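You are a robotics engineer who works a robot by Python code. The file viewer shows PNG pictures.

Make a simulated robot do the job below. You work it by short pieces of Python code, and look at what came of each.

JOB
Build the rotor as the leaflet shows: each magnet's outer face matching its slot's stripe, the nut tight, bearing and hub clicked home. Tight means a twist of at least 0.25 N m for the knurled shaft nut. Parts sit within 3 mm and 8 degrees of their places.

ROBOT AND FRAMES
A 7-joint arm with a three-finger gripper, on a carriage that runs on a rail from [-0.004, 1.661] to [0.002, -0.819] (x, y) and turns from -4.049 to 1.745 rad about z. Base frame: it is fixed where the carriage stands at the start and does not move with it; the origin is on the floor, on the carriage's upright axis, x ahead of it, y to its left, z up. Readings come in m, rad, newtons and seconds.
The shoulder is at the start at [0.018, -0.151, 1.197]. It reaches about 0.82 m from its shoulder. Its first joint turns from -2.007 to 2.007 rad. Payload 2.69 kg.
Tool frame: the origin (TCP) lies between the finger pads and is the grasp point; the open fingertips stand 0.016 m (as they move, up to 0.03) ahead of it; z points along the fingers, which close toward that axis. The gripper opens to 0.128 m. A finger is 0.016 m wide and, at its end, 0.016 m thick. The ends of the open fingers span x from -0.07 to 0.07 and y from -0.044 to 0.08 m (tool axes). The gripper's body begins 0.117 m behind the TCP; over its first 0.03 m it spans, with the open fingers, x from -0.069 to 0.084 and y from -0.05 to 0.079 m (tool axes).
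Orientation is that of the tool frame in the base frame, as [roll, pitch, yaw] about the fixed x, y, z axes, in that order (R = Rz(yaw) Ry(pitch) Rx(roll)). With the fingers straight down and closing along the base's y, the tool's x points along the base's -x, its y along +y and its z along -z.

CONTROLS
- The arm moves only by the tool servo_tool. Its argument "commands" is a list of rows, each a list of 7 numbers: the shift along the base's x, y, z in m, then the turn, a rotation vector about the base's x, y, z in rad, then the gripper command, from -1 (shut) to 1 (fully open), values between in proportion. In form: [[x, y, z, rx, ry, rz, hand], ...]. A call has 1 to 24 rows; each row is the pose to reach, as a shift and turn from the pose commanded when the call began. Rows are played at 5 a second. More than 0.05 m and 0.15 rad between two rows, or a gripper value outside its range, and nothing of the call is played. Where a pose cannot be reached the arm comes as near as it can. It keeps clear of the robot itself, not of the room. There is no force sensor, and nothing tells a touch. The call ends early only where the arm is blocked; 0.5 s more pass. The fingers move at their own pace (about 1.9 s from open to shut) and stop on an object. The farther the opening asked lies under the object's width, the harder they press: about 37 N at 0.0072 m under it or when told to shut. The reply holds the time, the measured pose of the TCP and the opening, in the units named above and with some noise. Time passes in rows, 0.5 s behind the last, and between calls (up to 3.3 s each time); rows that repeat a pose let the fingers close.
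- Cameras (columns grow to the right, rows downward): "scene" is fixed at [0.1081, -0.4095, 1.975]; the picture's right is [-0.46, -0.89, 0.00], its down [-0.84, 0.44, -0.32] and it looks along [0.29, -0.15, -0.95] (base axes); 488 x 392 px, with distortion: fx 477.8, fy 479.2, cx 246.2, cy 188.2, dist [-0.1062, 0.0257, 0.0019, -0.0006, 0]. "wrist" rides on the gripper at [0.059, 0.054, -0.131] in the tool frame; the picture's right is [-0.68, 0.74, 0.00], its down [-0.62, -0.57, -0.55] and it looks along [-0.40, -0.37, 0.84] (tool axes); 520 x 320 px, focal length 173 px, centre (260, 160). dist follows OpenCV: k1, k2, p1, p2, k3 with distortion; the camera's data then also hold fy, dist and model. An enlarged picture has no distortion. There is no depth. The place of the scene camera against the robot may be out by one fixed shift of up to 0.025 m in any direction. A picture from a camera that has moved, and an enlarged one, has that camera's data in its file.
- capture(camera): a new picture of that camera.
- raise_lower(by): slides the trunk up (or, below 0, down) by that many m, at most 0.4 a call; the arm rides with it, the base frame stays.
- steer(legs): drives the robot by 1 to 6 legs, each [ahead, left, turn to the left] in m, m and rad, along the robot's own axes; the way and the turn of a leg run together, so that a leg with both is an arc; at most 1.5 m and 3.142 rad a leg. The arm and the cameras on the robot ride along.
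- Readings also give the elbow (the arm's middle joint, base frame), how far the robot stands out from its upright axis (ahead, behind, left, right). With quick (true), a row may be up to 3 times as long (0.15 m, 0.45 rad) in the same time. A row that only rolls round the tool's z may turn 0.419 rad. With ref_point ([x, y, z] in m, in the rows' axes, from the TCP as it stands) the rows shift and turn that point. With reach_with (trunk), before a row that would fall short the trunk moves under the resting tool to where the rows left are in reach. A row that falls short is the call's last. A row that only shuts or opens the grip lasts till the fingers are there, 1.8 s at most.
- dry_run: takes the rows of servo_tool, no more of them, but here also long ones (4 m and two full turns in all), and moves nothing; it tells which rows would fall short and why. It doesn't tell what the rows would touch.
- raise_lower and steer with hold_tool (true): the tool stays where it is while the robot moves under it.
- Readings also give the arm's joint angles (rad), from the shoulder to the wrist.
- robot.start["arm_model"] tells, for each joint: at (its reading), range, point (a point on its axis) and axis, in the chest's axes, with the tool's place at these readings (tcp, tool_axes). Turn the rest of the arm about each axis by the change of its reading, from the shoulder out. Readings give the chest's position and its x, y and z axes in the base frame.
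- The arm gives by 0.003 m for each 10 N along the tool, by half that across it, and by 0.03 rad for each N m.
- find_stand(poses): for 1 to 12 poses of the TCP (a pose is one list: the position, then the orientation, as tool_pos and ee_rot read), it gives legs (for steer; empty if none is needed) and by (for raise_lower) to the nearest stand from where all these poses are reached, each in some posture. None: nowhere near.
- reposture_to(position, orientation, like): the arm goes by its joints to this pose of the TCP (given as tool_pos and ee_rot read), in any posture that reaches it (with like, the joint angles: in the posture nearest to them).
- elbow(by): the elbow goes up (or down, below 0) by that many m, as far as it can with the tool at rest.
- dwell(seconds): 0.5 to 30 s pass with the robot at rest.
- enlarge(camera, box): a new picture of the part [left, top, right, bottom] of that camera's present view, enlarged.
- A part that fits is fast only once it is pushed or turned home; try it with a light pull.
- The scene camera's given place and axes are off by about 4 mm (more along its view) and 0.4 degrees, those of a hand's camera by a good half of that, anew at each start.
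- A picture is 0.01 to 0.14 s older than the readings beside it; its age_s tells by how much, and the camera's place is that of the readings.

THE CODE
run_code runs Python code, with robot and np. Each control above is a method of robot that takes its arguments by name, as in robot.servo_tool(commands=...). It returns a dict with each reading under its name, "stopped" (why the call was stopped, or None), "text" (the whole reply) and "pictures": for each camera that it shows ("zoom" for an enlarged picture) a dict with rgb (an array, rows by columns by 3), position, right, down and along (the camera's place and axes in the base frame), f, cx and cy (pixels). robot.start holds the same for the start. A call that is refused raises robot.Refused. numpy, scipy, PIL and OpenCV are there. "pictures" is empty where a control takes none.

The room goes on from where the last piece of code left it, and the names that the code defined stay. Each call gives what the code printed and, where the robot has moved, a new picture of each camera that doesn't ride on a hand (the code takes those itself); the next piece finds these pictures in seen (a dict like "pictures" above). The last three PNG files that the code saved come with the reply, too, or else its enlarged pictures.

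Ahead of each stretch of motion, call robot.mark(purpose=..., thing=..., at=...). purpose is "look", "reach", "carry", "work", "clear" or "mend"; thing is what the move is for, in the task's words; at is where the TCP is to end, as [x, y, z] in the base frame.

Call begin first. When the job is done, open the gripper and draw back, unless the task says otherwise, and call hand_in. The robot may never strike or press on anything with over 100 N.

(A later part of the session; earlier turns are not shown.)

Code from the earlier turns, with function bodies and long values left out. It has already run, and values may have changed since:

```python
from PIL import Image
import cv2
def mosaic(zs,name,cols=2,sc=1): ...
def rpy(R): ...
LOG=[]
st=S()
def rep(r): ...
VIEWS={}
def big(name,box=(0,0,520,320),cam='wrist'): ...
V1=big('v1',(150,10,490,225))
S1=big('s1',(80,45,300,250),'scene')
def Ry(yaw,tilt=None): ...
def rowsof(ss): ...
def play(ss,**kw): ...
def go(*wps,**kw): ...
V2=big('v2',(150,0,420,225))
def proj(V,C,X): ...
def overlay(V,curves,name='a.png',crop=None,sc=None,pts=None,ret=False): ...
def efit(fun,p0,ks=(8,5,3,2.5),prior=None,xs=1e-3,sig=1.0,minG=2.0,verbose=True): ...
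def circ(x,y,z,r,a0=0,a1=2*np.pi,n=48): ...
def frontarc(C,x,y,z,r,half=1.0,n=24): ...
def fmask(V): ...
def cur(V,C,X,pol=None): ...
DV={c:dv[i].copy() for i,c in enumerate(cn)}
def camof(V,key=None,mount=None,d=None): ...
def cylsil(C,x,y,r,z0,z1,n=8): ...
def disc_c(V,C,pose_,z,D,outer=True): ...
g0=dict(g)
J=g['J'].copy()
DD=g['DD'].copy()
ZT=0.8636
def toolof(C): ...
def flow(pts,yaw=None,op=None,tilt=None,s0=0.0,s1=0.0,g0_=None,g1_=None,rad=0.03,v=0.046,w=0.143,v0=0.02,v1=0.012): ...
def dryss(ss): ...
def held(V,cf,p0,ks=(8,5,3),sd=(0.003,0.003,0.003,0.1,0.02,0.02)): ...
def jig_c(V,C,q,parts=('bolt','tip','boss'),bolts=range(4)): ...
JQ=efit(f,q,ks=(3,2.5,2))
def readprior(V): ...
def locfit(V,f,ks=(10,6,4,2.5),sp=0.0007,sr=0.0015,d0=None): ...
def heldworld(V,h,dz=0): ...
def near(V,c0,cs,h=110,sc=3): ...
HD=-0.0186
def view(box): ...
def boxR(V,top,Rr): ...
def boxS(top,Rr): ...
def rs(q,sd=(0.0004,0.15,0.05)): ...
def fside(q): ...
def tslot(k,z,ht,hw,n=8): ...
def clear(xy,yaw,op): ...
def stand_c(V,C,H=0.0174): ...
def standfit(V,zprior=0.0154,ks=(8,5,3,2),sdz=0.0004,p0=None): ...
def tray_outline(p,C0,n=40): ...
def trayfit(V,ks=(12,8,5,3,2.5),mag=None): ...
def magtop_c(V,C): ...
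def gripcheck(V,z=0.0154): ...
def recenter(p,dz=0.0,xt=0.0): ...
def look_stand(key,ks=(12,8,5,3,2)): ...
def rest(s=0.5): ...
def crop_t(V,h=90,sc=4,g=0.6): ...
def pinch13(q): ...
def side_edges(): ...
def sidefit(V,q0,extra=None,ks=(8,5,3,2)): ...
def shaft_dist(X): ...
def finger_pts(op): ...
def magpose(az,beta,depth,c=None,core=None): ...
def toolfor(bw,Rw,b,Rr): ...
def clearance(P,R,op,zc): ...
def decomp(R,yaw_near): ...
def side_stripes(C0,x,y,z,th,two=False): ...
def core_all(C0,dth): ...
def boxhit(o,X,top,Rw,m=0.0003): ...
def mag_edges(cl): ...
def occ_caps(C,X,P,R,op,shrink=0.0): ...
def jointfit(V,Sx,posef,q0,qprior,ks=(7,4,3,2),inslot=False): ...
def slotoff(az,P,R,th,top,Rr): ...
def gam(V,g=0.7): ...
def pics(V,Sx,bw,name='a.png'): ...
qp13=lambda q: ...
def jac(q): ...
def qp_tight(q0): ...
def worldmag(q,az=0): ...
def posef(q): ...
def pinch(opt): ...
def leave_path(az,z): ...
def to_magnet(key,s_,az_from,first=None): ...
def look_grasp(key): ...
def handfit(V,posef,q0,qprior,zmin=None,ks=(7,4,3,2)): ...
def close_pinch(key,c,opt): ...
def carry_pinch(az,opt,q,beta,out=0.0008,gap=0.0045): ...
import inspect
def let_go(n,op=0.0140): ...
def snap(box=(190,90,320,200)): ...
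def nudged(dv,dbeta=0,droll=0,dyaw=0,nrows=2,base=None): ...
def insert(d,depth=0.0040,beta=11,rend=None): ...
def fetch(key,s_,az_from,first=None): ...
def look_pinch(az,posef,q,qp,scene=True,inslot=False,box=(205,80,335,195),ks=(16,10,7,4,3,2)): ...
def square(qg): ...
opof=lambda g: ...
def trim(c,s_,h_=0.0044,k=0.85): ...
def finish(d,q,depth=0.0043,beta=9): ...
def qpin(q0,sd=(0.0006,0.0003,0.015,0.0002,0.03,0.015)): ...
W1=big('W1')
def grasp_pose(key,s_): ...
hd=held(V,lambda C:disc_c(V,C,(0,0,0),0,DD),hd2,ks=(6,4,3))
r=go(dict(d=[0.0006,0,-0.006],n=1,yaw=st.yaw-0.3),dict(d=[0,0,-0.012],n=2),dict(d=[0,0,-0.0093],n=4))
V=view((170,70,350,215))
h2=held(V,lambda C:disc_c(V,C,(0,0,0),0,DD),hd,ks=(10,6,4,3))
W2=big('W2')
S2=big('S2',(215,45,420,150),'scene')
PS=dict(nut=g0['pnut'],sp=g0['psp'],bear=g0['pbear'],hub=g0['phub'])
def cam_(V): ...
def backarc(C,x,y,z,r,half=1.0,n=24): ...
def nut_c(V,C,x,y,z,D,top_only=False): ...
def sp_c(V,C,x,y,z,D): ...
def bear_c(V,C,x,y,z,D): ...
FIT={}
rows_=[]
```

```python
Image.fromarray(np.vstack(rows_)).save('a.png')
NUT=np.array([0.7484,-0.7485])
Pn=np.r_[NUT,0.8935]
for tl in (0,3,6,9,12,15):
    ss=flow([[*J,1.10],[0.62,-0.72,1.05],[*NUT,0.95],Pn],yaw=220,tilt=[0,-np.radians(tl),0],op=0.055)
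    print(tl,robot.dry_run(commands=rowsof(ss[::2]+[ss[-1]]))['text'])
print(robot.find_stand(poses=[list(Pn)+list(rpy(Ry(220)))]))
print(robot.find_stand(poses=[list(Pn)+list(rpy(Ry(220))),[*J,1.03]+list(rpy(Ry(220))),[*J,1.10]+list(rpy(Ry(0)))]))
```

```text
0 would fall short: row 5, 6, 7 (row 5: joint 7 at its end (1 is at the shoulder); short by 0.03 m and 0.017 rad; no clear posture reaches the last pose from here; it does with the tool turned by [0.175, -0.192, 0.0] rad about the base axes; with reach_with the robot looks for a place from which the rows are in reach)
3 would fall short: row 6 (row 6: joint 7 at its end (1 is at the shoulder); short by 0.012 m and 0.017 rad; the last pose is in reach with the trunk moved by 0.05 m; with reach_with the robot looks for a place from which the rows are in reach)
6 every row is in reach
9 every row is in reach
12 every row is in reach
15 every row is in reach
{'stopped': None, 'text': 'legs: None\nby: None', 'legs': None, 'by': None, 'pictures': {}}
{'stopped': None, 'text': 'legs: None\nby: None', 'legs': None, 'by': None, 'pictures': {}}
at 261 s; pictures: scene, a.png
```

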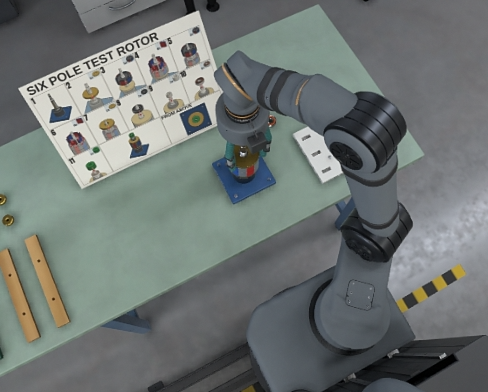

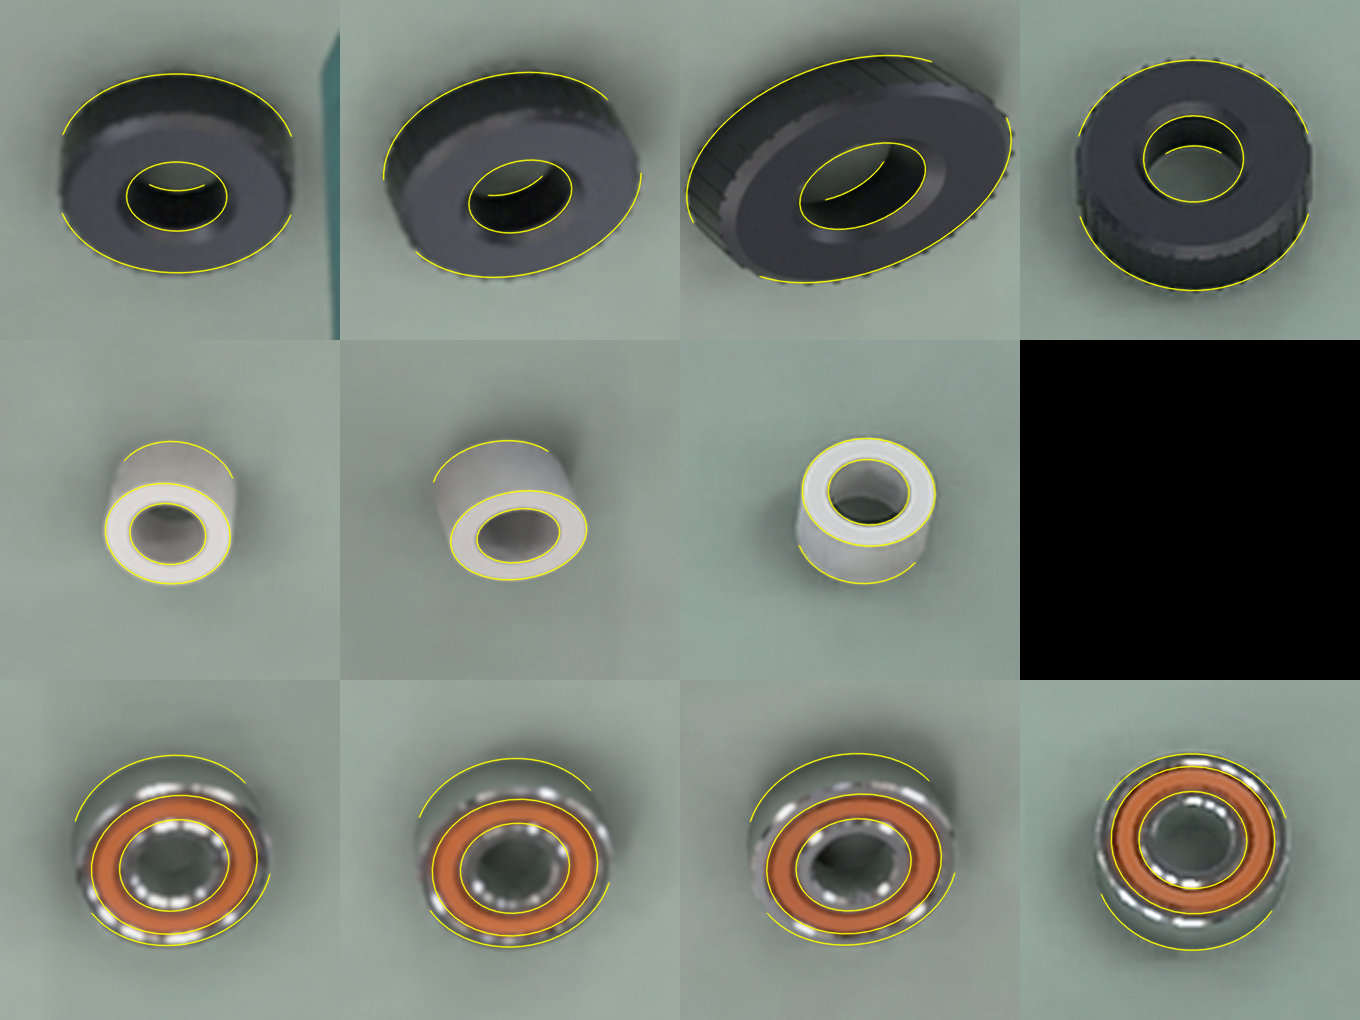

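```python
robot.mark(purpose='clear',thing='second brass disc',at=[*J,1.10])
r=go(dict(op=0.082));assert r['opening']>0.078
play(flow([[*J,1.075],[J[0]+0.012,J[1]-0.004,1.102]],v0=0.01,v1=0.012,rad=0.015))
snapS=big('sx',(205,125,286,190),'scene')
L0=LOG[-1]
robot.mark(purpose='reach',thing='knurled shaft nut',at=[0.737,-0.7485,0.894])
r=robot.steer(legs=[[0.0,-0.123,0.0]]);rep(r);print(r['text'])
print(L0['robot x, y, heading'],L0['chest axes'],L0['tool_pos'],st.P)
Image.fromarray(cv2.resize(gam(snapS)['rgb'],None,fx=1.6,fy=1.6,interpolation=cv2.INTER_CUBIC)).save('b.png')
```

```text
t 261.4 pos [0.4719, -0.6085, 1.0201] rot [3.14, -0.001, -0.542] open 0.082 q [0.737, -1.162, 0.243, 1.861, -0.34, 1.222, -2.525] chest [0.001, -0.6259, 1.1167]  
t 262.6 pos [0.4811, -0.611, 1.1031] rot [-3.141, -0.001, -0.542] open 0.082 q [0.653, -1.038, 0.162, 1.611, -0.49, 1.634, -2.721] chest [0.001, -0.6259, 1.1167]  
t 264.3 pos [0.48, -0.7306, 1.1015] rot [3.14, -0.001, -0.542] open 0.082 q [0.653, -1.038, 0.164, 1.613, -0.492, 1.634, -2.719] chest [0.0007, -0.7468, 1.1173]  
time: 264.3
tool_pos: [0.48, -0.7306, 1.1015]
ee_rot: [3.14, -0.001, -0.542]
opening: 0.082
joint angles: [0.653, -1.038, 0.164, 1.613, -0.492, 1.634, -2.719]
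elbow: [0.2596, -0.8158, 1.3935]
trunk travel left (down, up): [-0.734, 0.256]
robot x, y, heading: [0.0019, -0.7484, -0.018]
stands out: [0.547, 0.219, 2.62, 0.284]
chest position: [0.0007, -0.7468, 1.1173]
chest axes: [[0.9998, -0.0186, 0.0], [0.0186, 0.9998, -0.0004], [0.0, 0.0004, 1.0]]
[0.0026, -0.6237, -0.022] [[0.9998, -0.0185, -0.0001], [0.0185, 0.9998, 0.0], [0.0001, 0.0, 1.0]] [0.4811, -0.611, 1.1031] [ 0.4831 -0.6115  1.102 ]
at 264 s; pictures: scene, b.png
```

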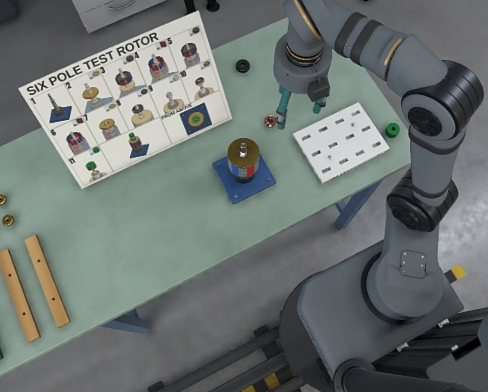

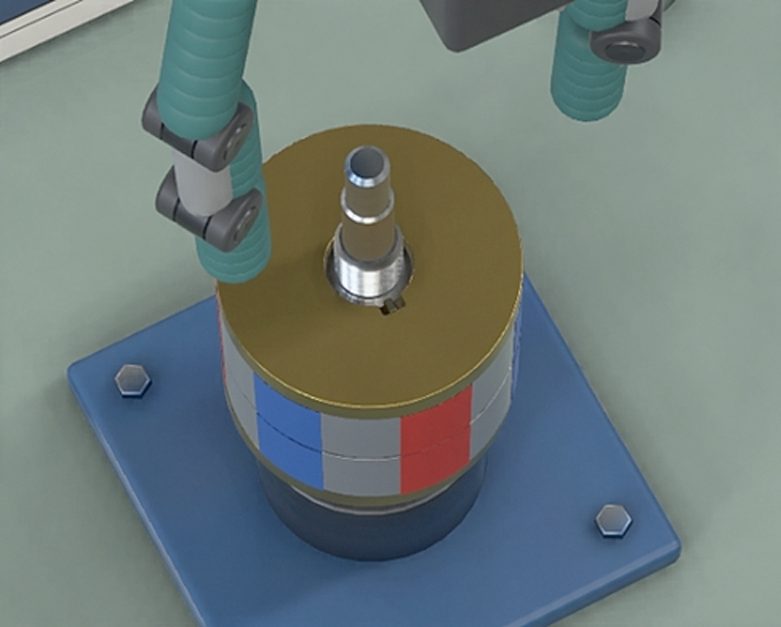

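```python
st.P=st.P+[-0.0003,-0.1209,0.0]
ch=np.array(LOG[-1]['chest position']);print(HD)
for Y in (239,225,120):
  for x in (0.730,0.735,0.738,0.741):
    Pn=np.r_[x,NUT[1],0.8942]
    ss=flow([[0.66,NUT[1],1.03],[x,NUT[1],0.93],Pn],yaw=Y,op=0.082,s1=0.03)
    print(Y,x,robot.dry_run(commands=rowsof(ss))['text'][:150])
SL=big('SL',(120,65,235,135),'scene');Image.fromarray(cv2.resize(SL['rgb'],None,fx=2,fy=2,interpolation=cv2.INTER_CUBIC)).save('a.png')
```

```text
-0.0186
239 0.73 would fall short: row 8 (row 8: joint 7 at its end (1 is at the shoulder); short by 0.021 m and 0.0 rad; another posture of the arm reaches the last p
239 0.735 would fall short: row 7, 8 (row 7: joint 7 at its end (1 is at the shoulder); short by 0.024 m and 0.0 rad; another posture of the arm reaches the las
239 0.738 would fall short: row 7, 8, 9 (row 7: joint 7 at its end (1 is at the shoulder); short by 0.023 m and 0.0 rad; another posture of the arm reaches the 
239 0.741 would fall short: row 7, 8, 9 (row 7: joint 7 at its end (1 is at the shoulder); short by 0.043 m and 0.0 rad; another posture of the arm reaches the 
225 0.73 every row is in reach
225 0.735 every row is in reach
225 0.738 every row is in reach
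225 0.741 every row is in reach
120 0.73 every row is in reach
120 0.735 every row is in reach
120 0.738 every row is in reach
120 0.741 every row is in reach
at 264 s; pictures: scene, a.png
```

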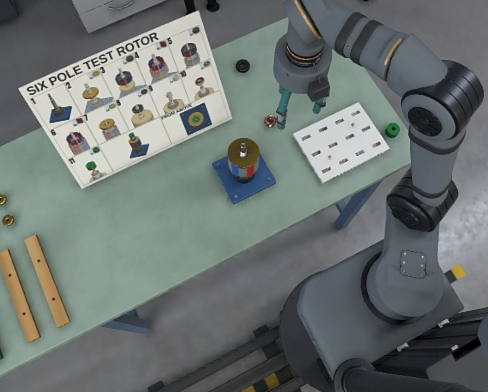

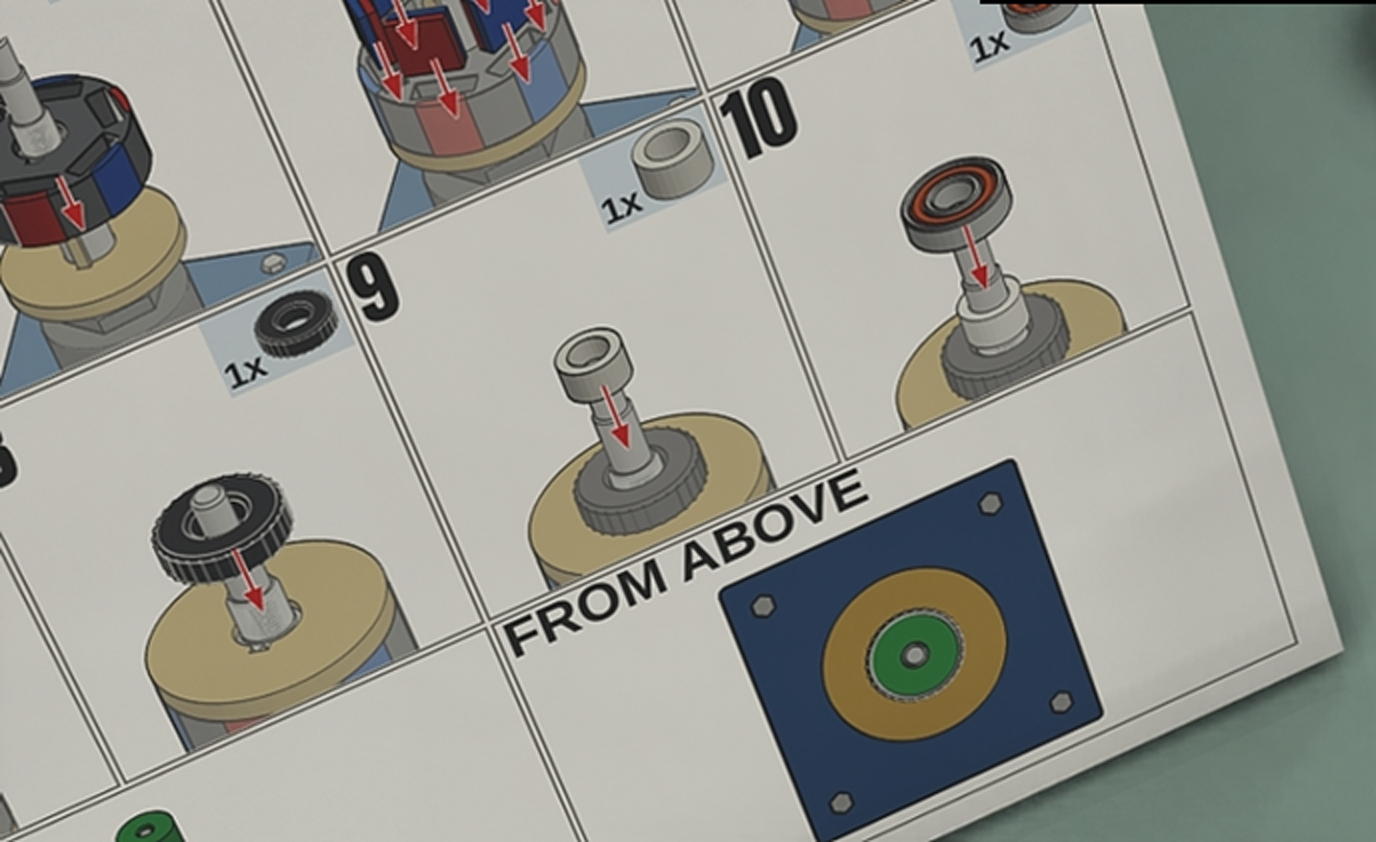

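```python
G=np.array([0.738,-0.7458,0.8955])
ss=flow([[0.66,-0.746,1.04],[0.731,-0.7458,0.945],G],yaw=224,op=0.082,s1=0.10,v0=0.015,v1=0.003,v=0.04,rad=0.04)
print(len(ss));dryss(ss);play(ss);rest()
V=view((190,85,335,215))
ND=np.array([0.0196,0.011,0.0082,0.0082])
def nut_c(V,C,x,y,z,D=None,bottom=True):
    o=[cur(V,C,backarc(C,x,y,z-0.0013,0.0194,1.3,30)),cur(V,C,circ(x,y,z-0.0016,0.00816,n=40))]
    if bottom: o+=[cur(V,C,frontarc(C,x,y,z-0.010,0.0194,1.3,30))]
    return o
P_,R_=toolof(camof(V,d=readprior(V)));c0=R_.T@(np.r_[NUT,ZT+0.011]-P_);print(c0)
hn=held(V,lambda C:nut_c(V,C,0,0,0),[*c0,0,0,0],ks=(20,12,8,5,3),sd=(0.003,0.003,0.003,1e-4,0.005,0.005))
overlay(gam(V),held.cs,'a.png');print('nut from TCP in base axes',(R_@hn[:3]*1e3).round(2),'TCP-cmd (read)',((P_-st.P)*1e3).round(2))
```

```text
11
t 267.0 pos [0.7338, -0.7483, 0.8956] rot [3.136, -0.001, -0.805] open 0.082 q [0.12, -0.183, 1.246, 0.476, -0.525, 1.709, -2.813] chest [0.0015, -0.7476, 1.1174]  
t 267.5 pos [0.7341, -0.7479, 0.8958] rot [3.136, -0.003, -0.803] open 0.082 q [0.122, -0.187, 1.244, 0.478, -0.525, 1.705, -2.812] chest [0.0015, -0.7475, 1.1174]  
[ 0.0108 -0.0107  0.0212]
n 93 med|r| 0.95 in1px 0.53
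held xyz mm [  9.26 -11.33  23.05] theta,tilts deg [ 0.    0.05 -0.17] sd [0.1  0.13 0.3  0.1  4.54 4.44]
a.png crop [0, 0, 870, 780] sc 1.41
nut from TCP in base axes [ 14.53   1.08 -23.09] TCP-cmd (read) [-4.74 -2.23  0.36]
at 267 s; pictures: scene, a.png
```

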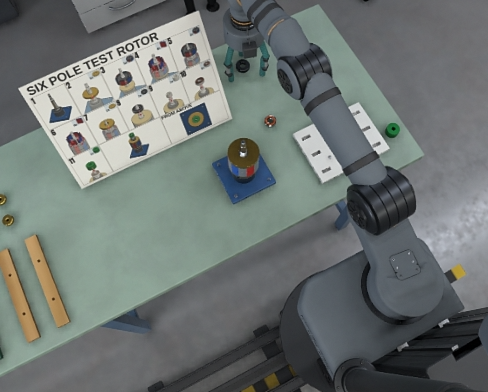

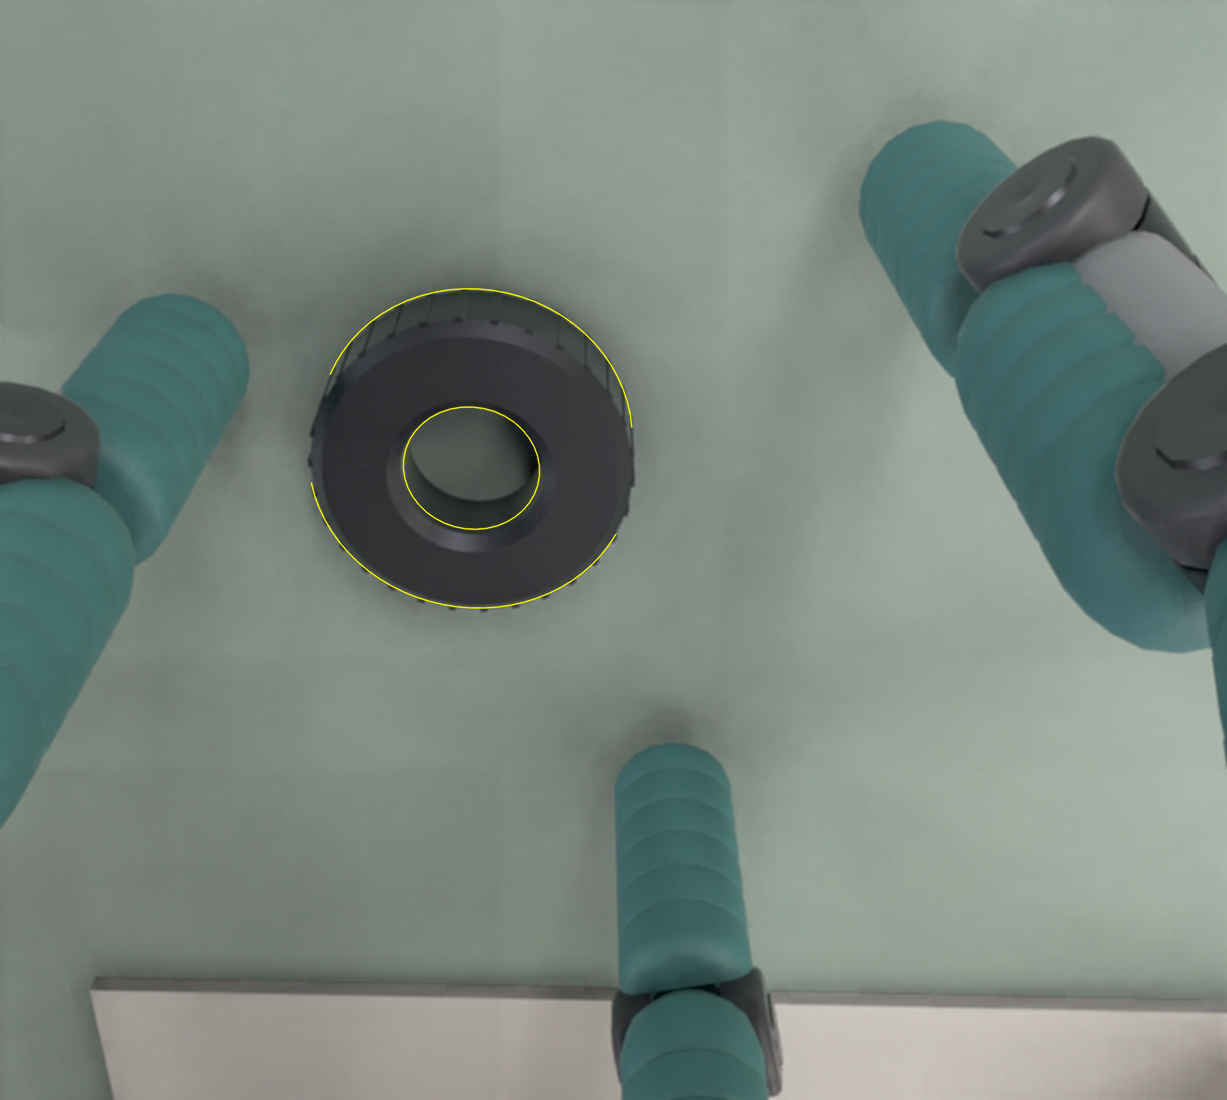

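```python
Vn=V;DV[Vn['name']]=readprior(Vn)
def nut_m(V,C,x,y,zb,D,which='abcde'):
    Hn,Ro,co,ri,ci=D;z=zb+Hn;o=[]
    if 'a' in which: o.append(cur(V,C,backarc(C,x,y,z-co,Ro,1.2,36)))
    if 'b' in which: o.append(cur(V,C,frontarc(C,x,y,zb+co,Ro,1.0,30)))
    if 'c' in which: o+=[cur(V,C,frontarc(C,x,y,z,Ro-co,0.7,20)),cur(V,C,backarc(C,x,y,z,ri+ci,1.1,20))]
    if 'd' in which: o+=[cur(V,C,backarc(C,x,y,z-ci,ri,1.1,20)),cur(V,C,frontarc(C,x,y,z-ci,ri,0.9,16))]
    if 'e' in which: o.append(cur(V,C,backarc(C,x,y,zb+ci,ri,0.8,16)))
    return o
Vs=(Vn,V1,V2,W1,S1)
f=lambda p:[c for i,VV in enumerate(Vs) for c in nut_m(VV,cam_(VV),p[0]+p[8+2*i],p[1]+p[9+2*i],ZT+(p[7] if i==0 else 0),p[2:7])]
p=efit(f,np.r_[NUT,0.0105,0.0195,0.0014,0.0082,0.0017,0,np.zeros(10)],ks=(14,8,5,3,2),prior=lambda p:np.r_[p[7]/0.001,p[8:]/0.0012],minG=0.7)
print((p*1e3).round(2),(efit.sd*1e3).round(2));ND=p[2:7]
overlay(gam(Vn,0.5),[c[1] for c in f(p) if c[0] is Vn],'a.png',crop=(190,180,480,460))
P_,R_=toolof(camof(Vn));cn=np.r_[p[:2]+p[8:10],ZT+p[7]]-P_;print('nut bottom from TCP',cn*1e3,np.degrees(np.arctan2(cn[1],cn[0])))
```

```text
n 784 med|r| 0.24 in1px 0.93
[ 748.63 -748.47    8.66   19.12    0.12    8.34    0.01    1.31   -1.09    0.68    1.02    1.05    1.04   -0.85   -0.63   -0.67   -0.35   -0.2 ] [0.54 0.54 0.06 0.07 0.08 0.03 0.03 0.33 0.54 0.55 0.54 0.55 0.54 0.54 0.54 0.54 0.54 0.54]
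a.png crop [190, 180, 480, 460] sc 3
nut bottom from TCP [ 14.2733   0.2284 -30.9549] 0.9168248764303655
at 267 s; pictures: a.png
```

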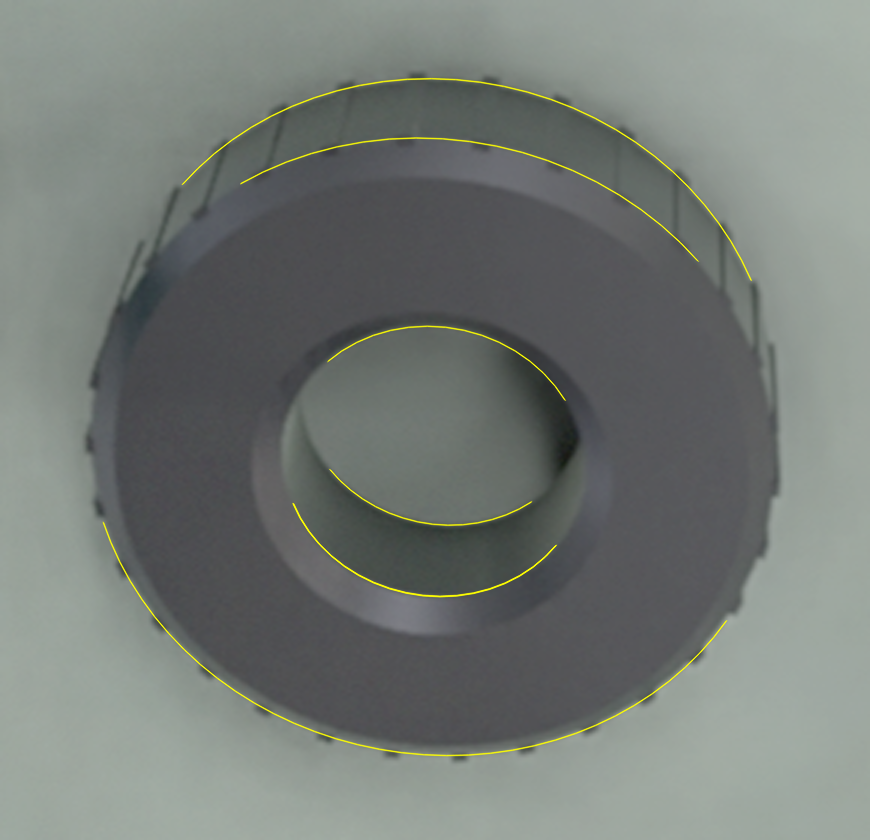

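```python
ND=np.array([0.0084,0.01912,0.0,0.00834,0.0])   # the straight zone between the chamfers
def nut_c(V,C,x,y,z,which='abde'): return nut_m(V,C,x,y,z-ND[0],ND,which)+([cur(V,C,frontarc(C,x,y,z,ND[1],0.7,20))] if 'b' in which else [])
go(dict(d=[0.003,0.0035,-0.0012],op=0.074,n=2),dict(op=0.030))
V=view((215,100,305,185))
hn=held(V,lambda C:nut_c(V,C,0,0,0),[0,0,0.0212,0,0,0],ks=(16,10,6,4,3),sd=(0.003,0.003,0.003,1e-4,0.02,0.02))
overlay(gam(V,0.5),held.cs,'a.png')
```

```text
t 269.5 pos [0.737, -0.7426, 0.8944] rot [3.136, -0.003, -0.803] open 0.0363 q [0.061, -0.117, 1.281, 0.405, -0.548, 1.758, -2.843] chest [0.0015, -0.7475, 1.1174]  
n 107 med|r| 0.36 in1px 0.90
held xyz mm [-0.42 -0.37 20.88] theta,tilts deg [ 0.   -0.12  0.5 ] sd [0.1  0.11 0.32 0.1  6.44 6.58]
a.png crop [0, 0, 539, 510] sc 2.157
at 270 s; pictures: scene, a.png
```

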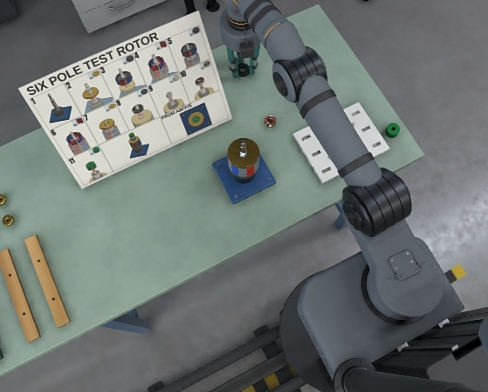

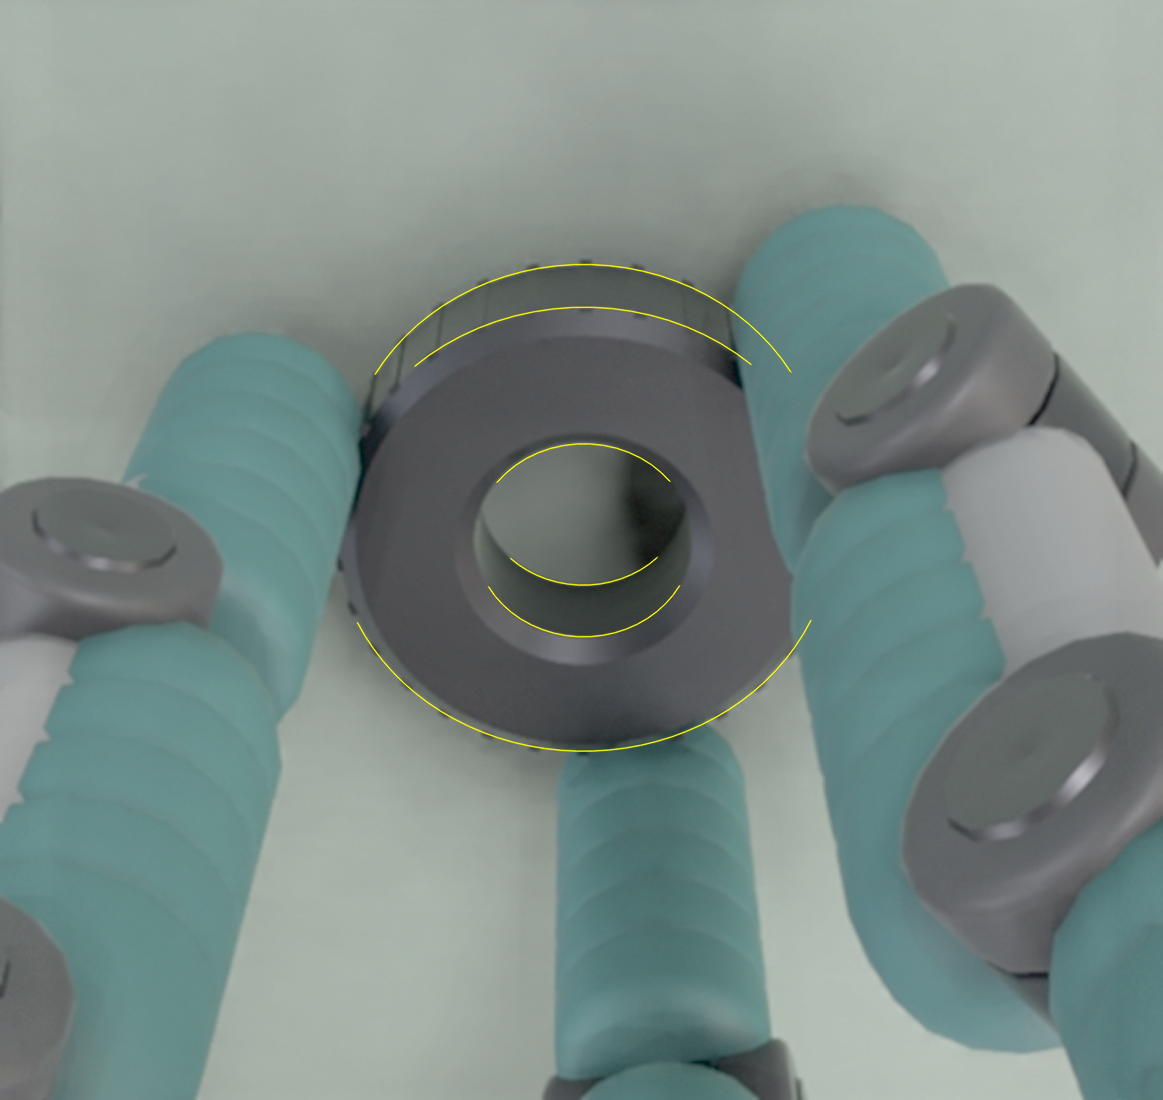

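```python
robot.mark(purpose='carry',thing='knurled shaft nut',at=[*J,1.042])
pts=[st.P+[-0.008,0,0.04],[0.66,-0.745,1.02],[0.55,-0.71,1.105],[*J,1.112],[*J,1.095]]
for Y in (280,275,270,265,260):
    ss=flow(pts,yaw=Y,s0=0.16,s1=0.008,v0=0.006,v1=0.006,rad=0.025,v=0.04)
    tx=robot.dry_run(commands=rowsof(ss+[np.r_[J,z_,Y,st.g,0,0,0] for z_ in (1.06,1.04,1.028)]))['text'];print(Y,len(ss),tx[:120])
```

```text
280 13 would fall short: row 9, 10, 11, 12, 13, 14, 15 (row 9: joint 7 at its end (1 is at the shoulder); short by 0.028 m and 
275 13 would fall short: row 10, 11, 12, 13 (row 10: joint 7 at its end (1 is at the shoulder); short by 0.029 m and 0.105 rad;
270 13 every row is in reach
265 13 every row is in reach
260 13 every row is in reach
at 270 s; pictures: scene
```

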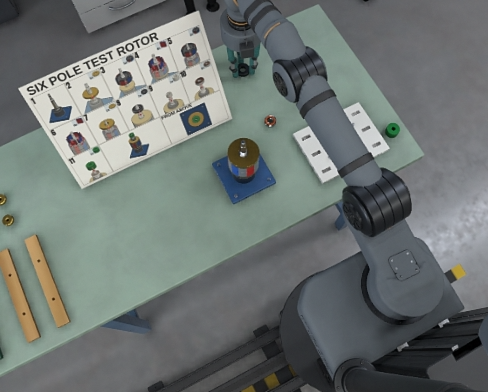

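```python
ss=flow(pts,yaw=260,s0=0.16,s1=0.008,v0=0.006,v1=0.006,rad=0.025,v=0.036);dryss(ss);play(ss);rest()
V=view((170,70,350,215))
hn=held(V,lambda C:nut_c(V,C,0,0,0),hn,ks=(6,4,3),sd=(0.003,0.003,0.003,1e-4,0.02,0.02))
def stack_c(V,C,bolts=range(4),tip=True,disc=True):
    o=jig_c(V,C,JQ,('bolt','tip') if tip else ('bolt',),bolts=bolts)
    if disc: o+=[cur(V,C,frontarc(C,*J,0.9991,DD[0],1.4,40))]
    return o
e=locfit(V,lambda C:stack_c(V,C,tip=False),ks=(24,16,10,6,4,2.5),sp=0.0015)
overlay(gam(V),held.cs+locfit.cs+[c[1] for c in jig_c(V,camof(V),JQ,('tip',))],'a.png');heldworld(V,hn,-0.010);
```

```text
t 272.8 pos [0.4686, -0.6062, 1.0941] rot [-3.141, 0.003, -0.177] open 0.0363 q [0.447, -1.134, 0.253, 1.529, -0.485, 1.627, -2.784] chest [0.0009, -0.7479, 1.1188]  
t 273.3 pos [0.4687, -0.6064, 1.0945] rot [-3.139, 0.003, -0.179] open 0.0363 q [0.449, -1.134, 0.253, 1.529, -0.485, 1.627, -2.784] chest [0.0007, -0.7479, 1.1187]  
n 108 med|r| 0.50 in1px 0.78
held xyz mm [-0.55 -0.49 21.16] theta,tilts deg [ 0.   -0.33  0.08] sd [0.12 0.12 0.34 0.1  7.32 6.87]
n 80 med|r| 0.30 in1px 0.89
vs readings [ 0.53  0.03  0.26 -1.67 -0.75 -0.61] sd [0.12 0.11 0.42] TCP-cmd mm [-1.95 -0.2  -0.61] deg [-0.    0.02 -0.22]
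a.png crop [0, 0, 1080, 870] sc 1.264
part at [ 0.4686 -0.6072  1.0632] off axis mm [-2.42  0.32] az -10.22 up [0.0001 0.006  1.    ]
at 273 s; pictures: scene, a.png
```

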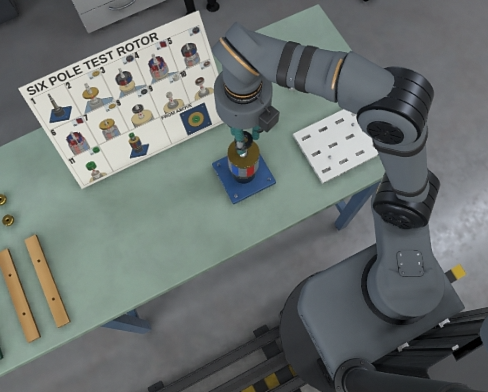

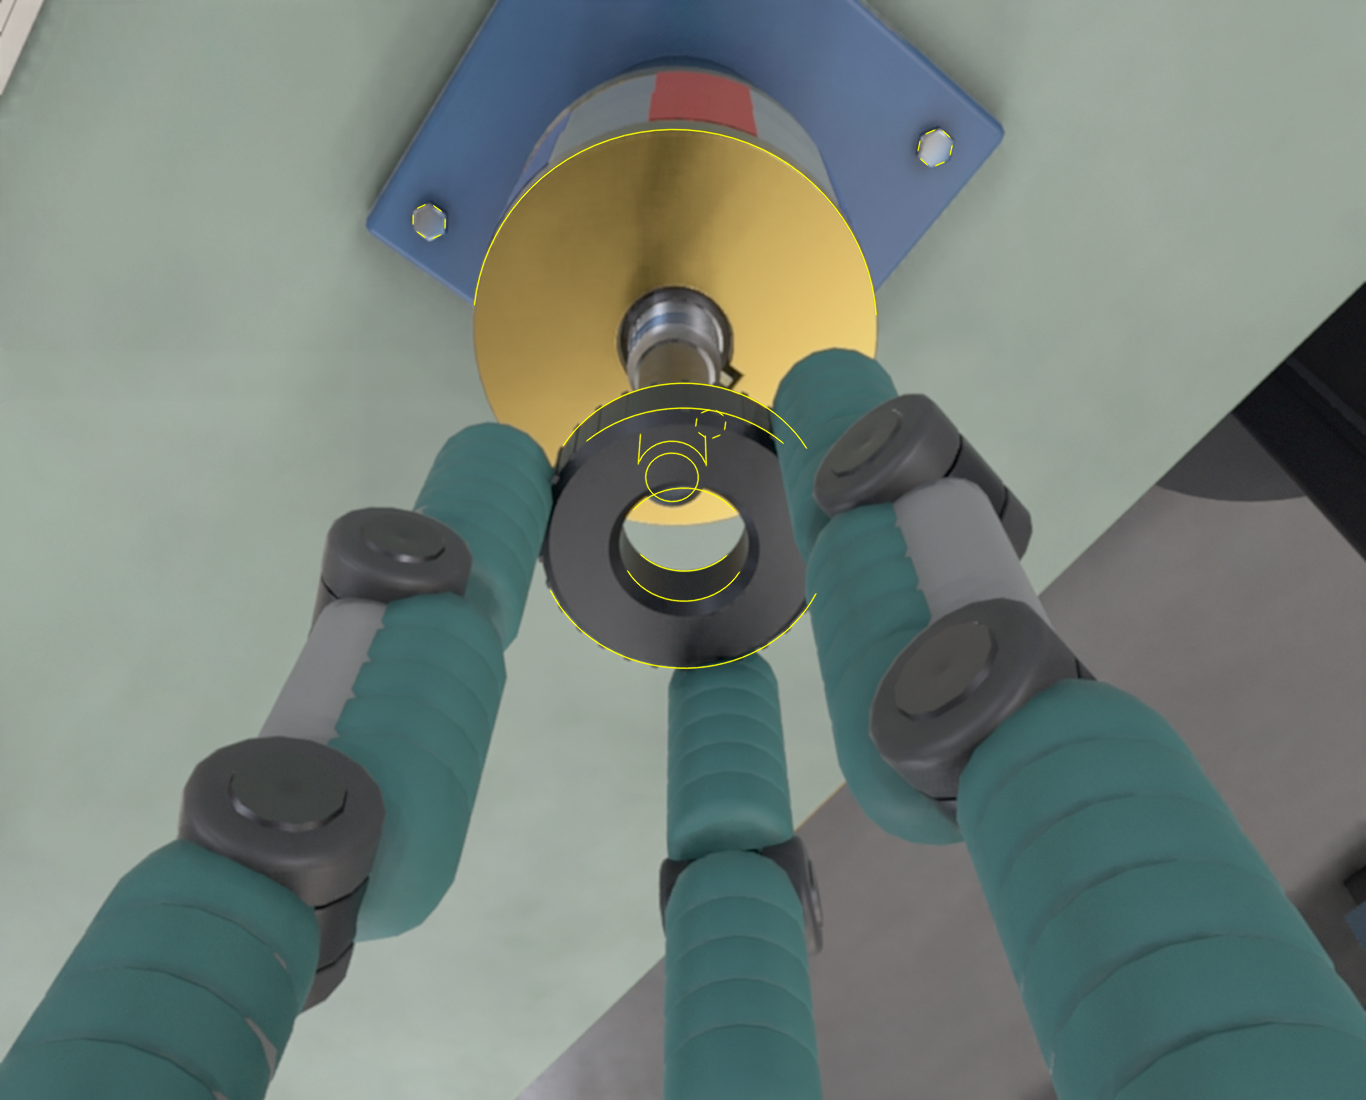

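```python
go(dict(d=[0.0018,-0.0002,-0.005],n=1),dict(d=[0,0,-0.034],n=4),dict(d=[0,0,-0.0095],n=2));rest()
def look_nut(h0,bolts=range(4),box=(185,70,340,200),name='a.png',ks=(6,4,3)):
    V=view(box)
    h=held(V,lambda C:nut_c(V,C,0,0,0,'ab'),h0,ks=ks,sd=(0.002,0.002,0.002,1e-4,0.01,0.01))
    e=locfit(V,lambda C:stack_c(V,C,bolts),ks=(16,10,6,4,2.5),sp=0.001)
    overlay(gam(V),held.cs+locfit.cs,name);c,Rw=heldworld(V,h,-0.010);look_nut.V=V;return h,c,e
hn2,c,e=look_nut(hn)
```

```text
t 274.9 pos [0.4703, -0.6075, 1.0462] rot [-3.141, 0.003, -0.179] open 0.0363 q [0.501, -1.194, 0.309, 1.653, -0.396, 1.398, -2.688] chest [0.0008, -0.7478, 1.1187]  
t 275.4 pos [0.4704, -0.6074, 1.0467] rot [-3.141, 0.003, -0.179] open 0.0363 q [0.501, -1.194, 0.307, 1.653, -0.396, 1.4, -2.69] chest [0.0008, -0.7478, 1.1187]  
n 62 med|r| 0.31 in1px 0.84
held xyz mm [-0.7 -0.6 21.8] theta,tilts deg [ 0.   -0.37  0.41] sd [0.11 0.12 0.34 0.1  6.74 6.23]
n 128 med|r| 0.49 in1px 0.84
vs readings [ 0.44 -0.43  0.03 -1.74 -0.57 -0.76] sd [0.06 0.08 0.18] TCP-cmd mm [-2.57 -0.45  0.29] deg [ 0.04  0.06 -0.24]
a.png crop [0, 0, 930, 780] sc 1.41
part at [ 0.4697 -0.6075  1.015 ] off axis mm [-1.33  0.02] az -10.23 up [-0.0049  0.0069  1.    ]
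at 275 s; pictures: scene, a.png
```

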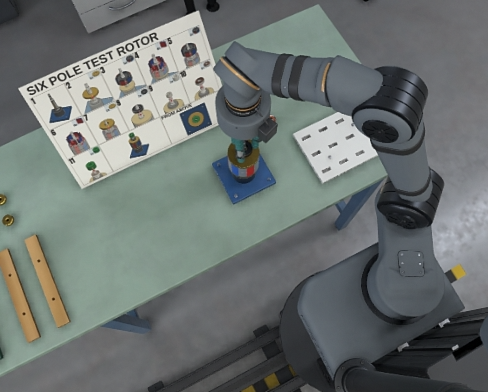

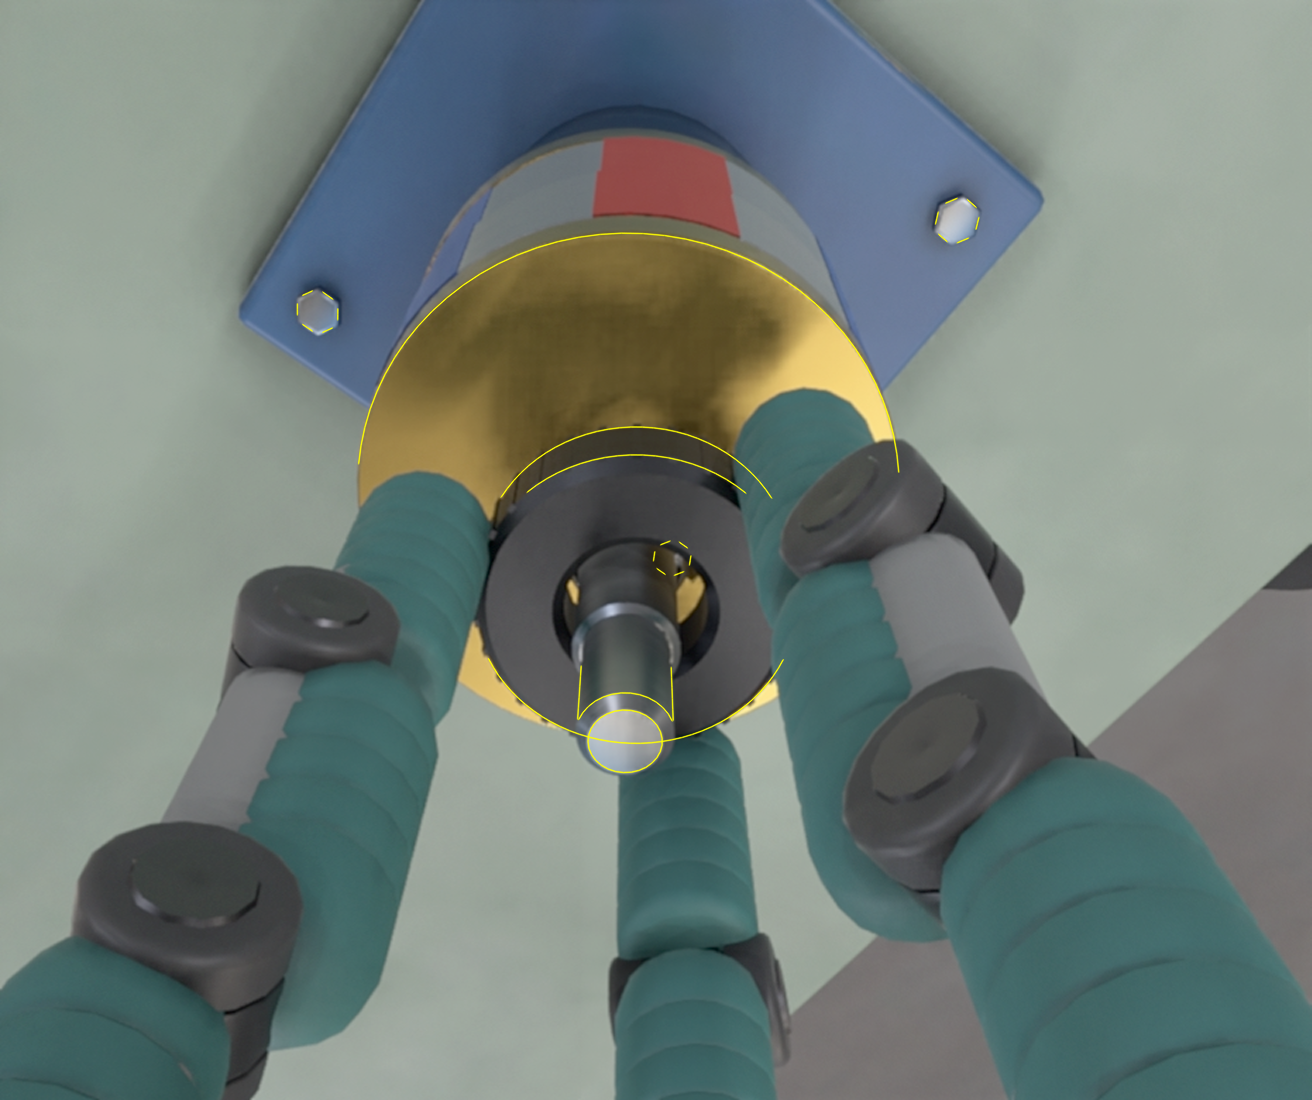

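```python
r=go(dict(d=[0.0012,0,-0.0015],n=1),dict(d=[0,0,-0.0062],n=3));print((np.array(r['tool_pos'])-st.P)*1e3,st.P)
hn2,c,e=look_nut(hn,bolts=(1,2,3))
```

```text
t 276.7 pos [0.4712, -0.6064, 1.0391] rot [-3.141, 0.001, -0.179] open 0.0363 q [0.504, -1.199, 0.319, 1.665, -0.386, 1.367, -2.676] chest [0.0008, -0.7479, 1.1187]  
[-2.8509  1.2982  0.3   ] [ 0.4741 -0.6077  1.0388]
n 64 med|r| 0.39 in1px 0.86
held xyz mm [-0.63 -0.55 21.58] theta,tilts deg [ 0.   -0.34  0.22] sd [0.11 0.15 0.38 0.1  6.71 6.41]
n 111 med|r| 0.41 in1px 0.87
vs readings [ 0.16 -0.28  0.4  -0.84 -1.33 -0.82] sd [0.06 0.08 0.18] TCP-cmd mm [-3.07  0.48  0.76] deg [ 0.03  0.01 -0.22]
a.png crop [0, 0, 930, 780] sc 1.41
part at [ 0.4705 -0.6066  1.008 ] off axis mm [-0.57  0.89] az -10.22 up [-0.0026  0.0059  1.    ]
at 277 s; pictures: scene, a.png
```

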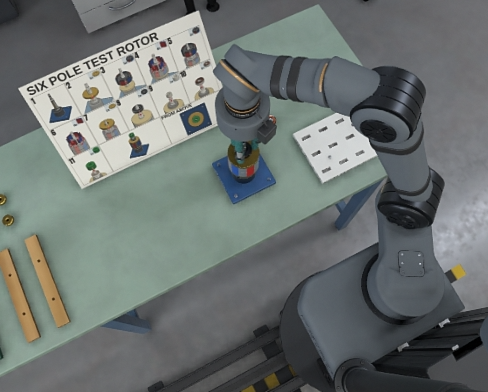

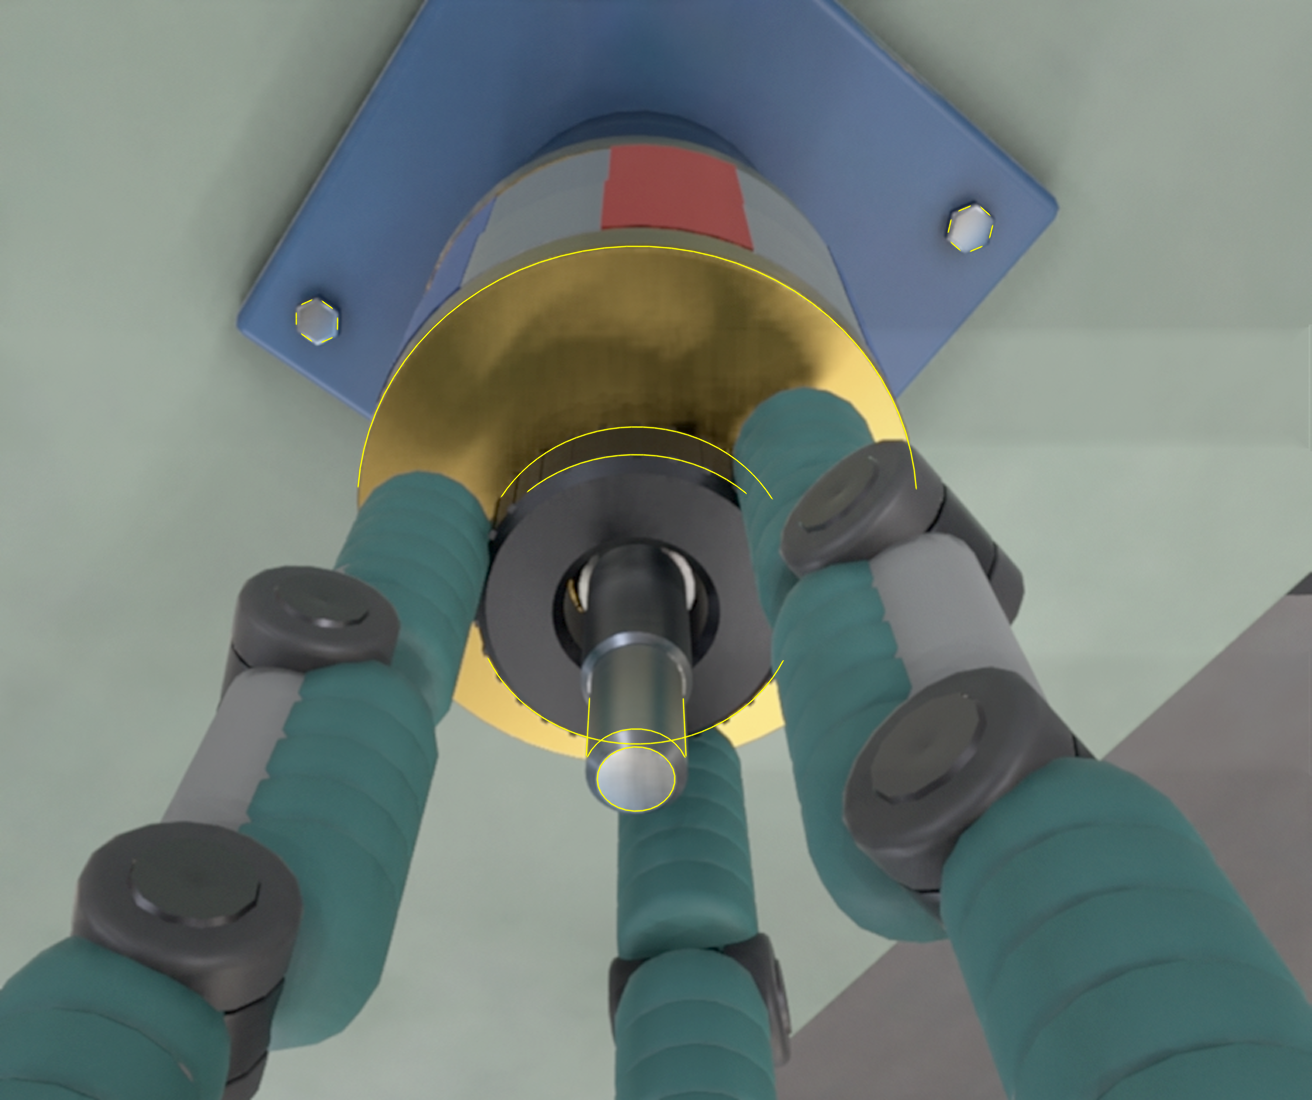

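```python
r=go(dict(d=[0.0003,-0.0006,-0.005],n=3));print((np.array(r['tool_pos'])-st.P)*1e3,st.P)
hn2,c,e=look_nut(hn,bolts=(1,2,3))
```

```text
t 277.5 pos [0.4708, -0.6073, 1.0357] rot [-3.139, 0.001, -0.177] open 0.0363 q [0.508, -1.203, 0.325, 1.672, -0.38, 1.351, -2.672] chest [0.0004, -0.7475, 1.1192]  
[-3.5509  0.9982  1.9   ] [ 0.4744 -0.6083  1.0338]
n 63 med|r| 0.39 in1px 0.84
held xyz mm [-0.63 -0.51 21.79] theta,tilts deg [ 0.   -0.45  0.49] sd [0.11 0.12 0.34 0.1  6.81 6.33]
n 109 med|r| 0.42 in1px 0.83
vs readings [ 0.42  0.15  0.37 -1.6  -0.19 -1.29] sd [0.06 0.08 0.17] TCP-cmd mm [-3.12  0.51  2.73] deg [ 0.03 -0.07 -0.16]
a.png crop [0, 0, 930, 780] sc 1.41
part at [ 0.4708 -0.6072  1.0047] off axis mm [-0.24  0.26] az -10.16 up [-0.0083  0.0087  0.9999]
at 278 s; pictures: scene, a.png
```

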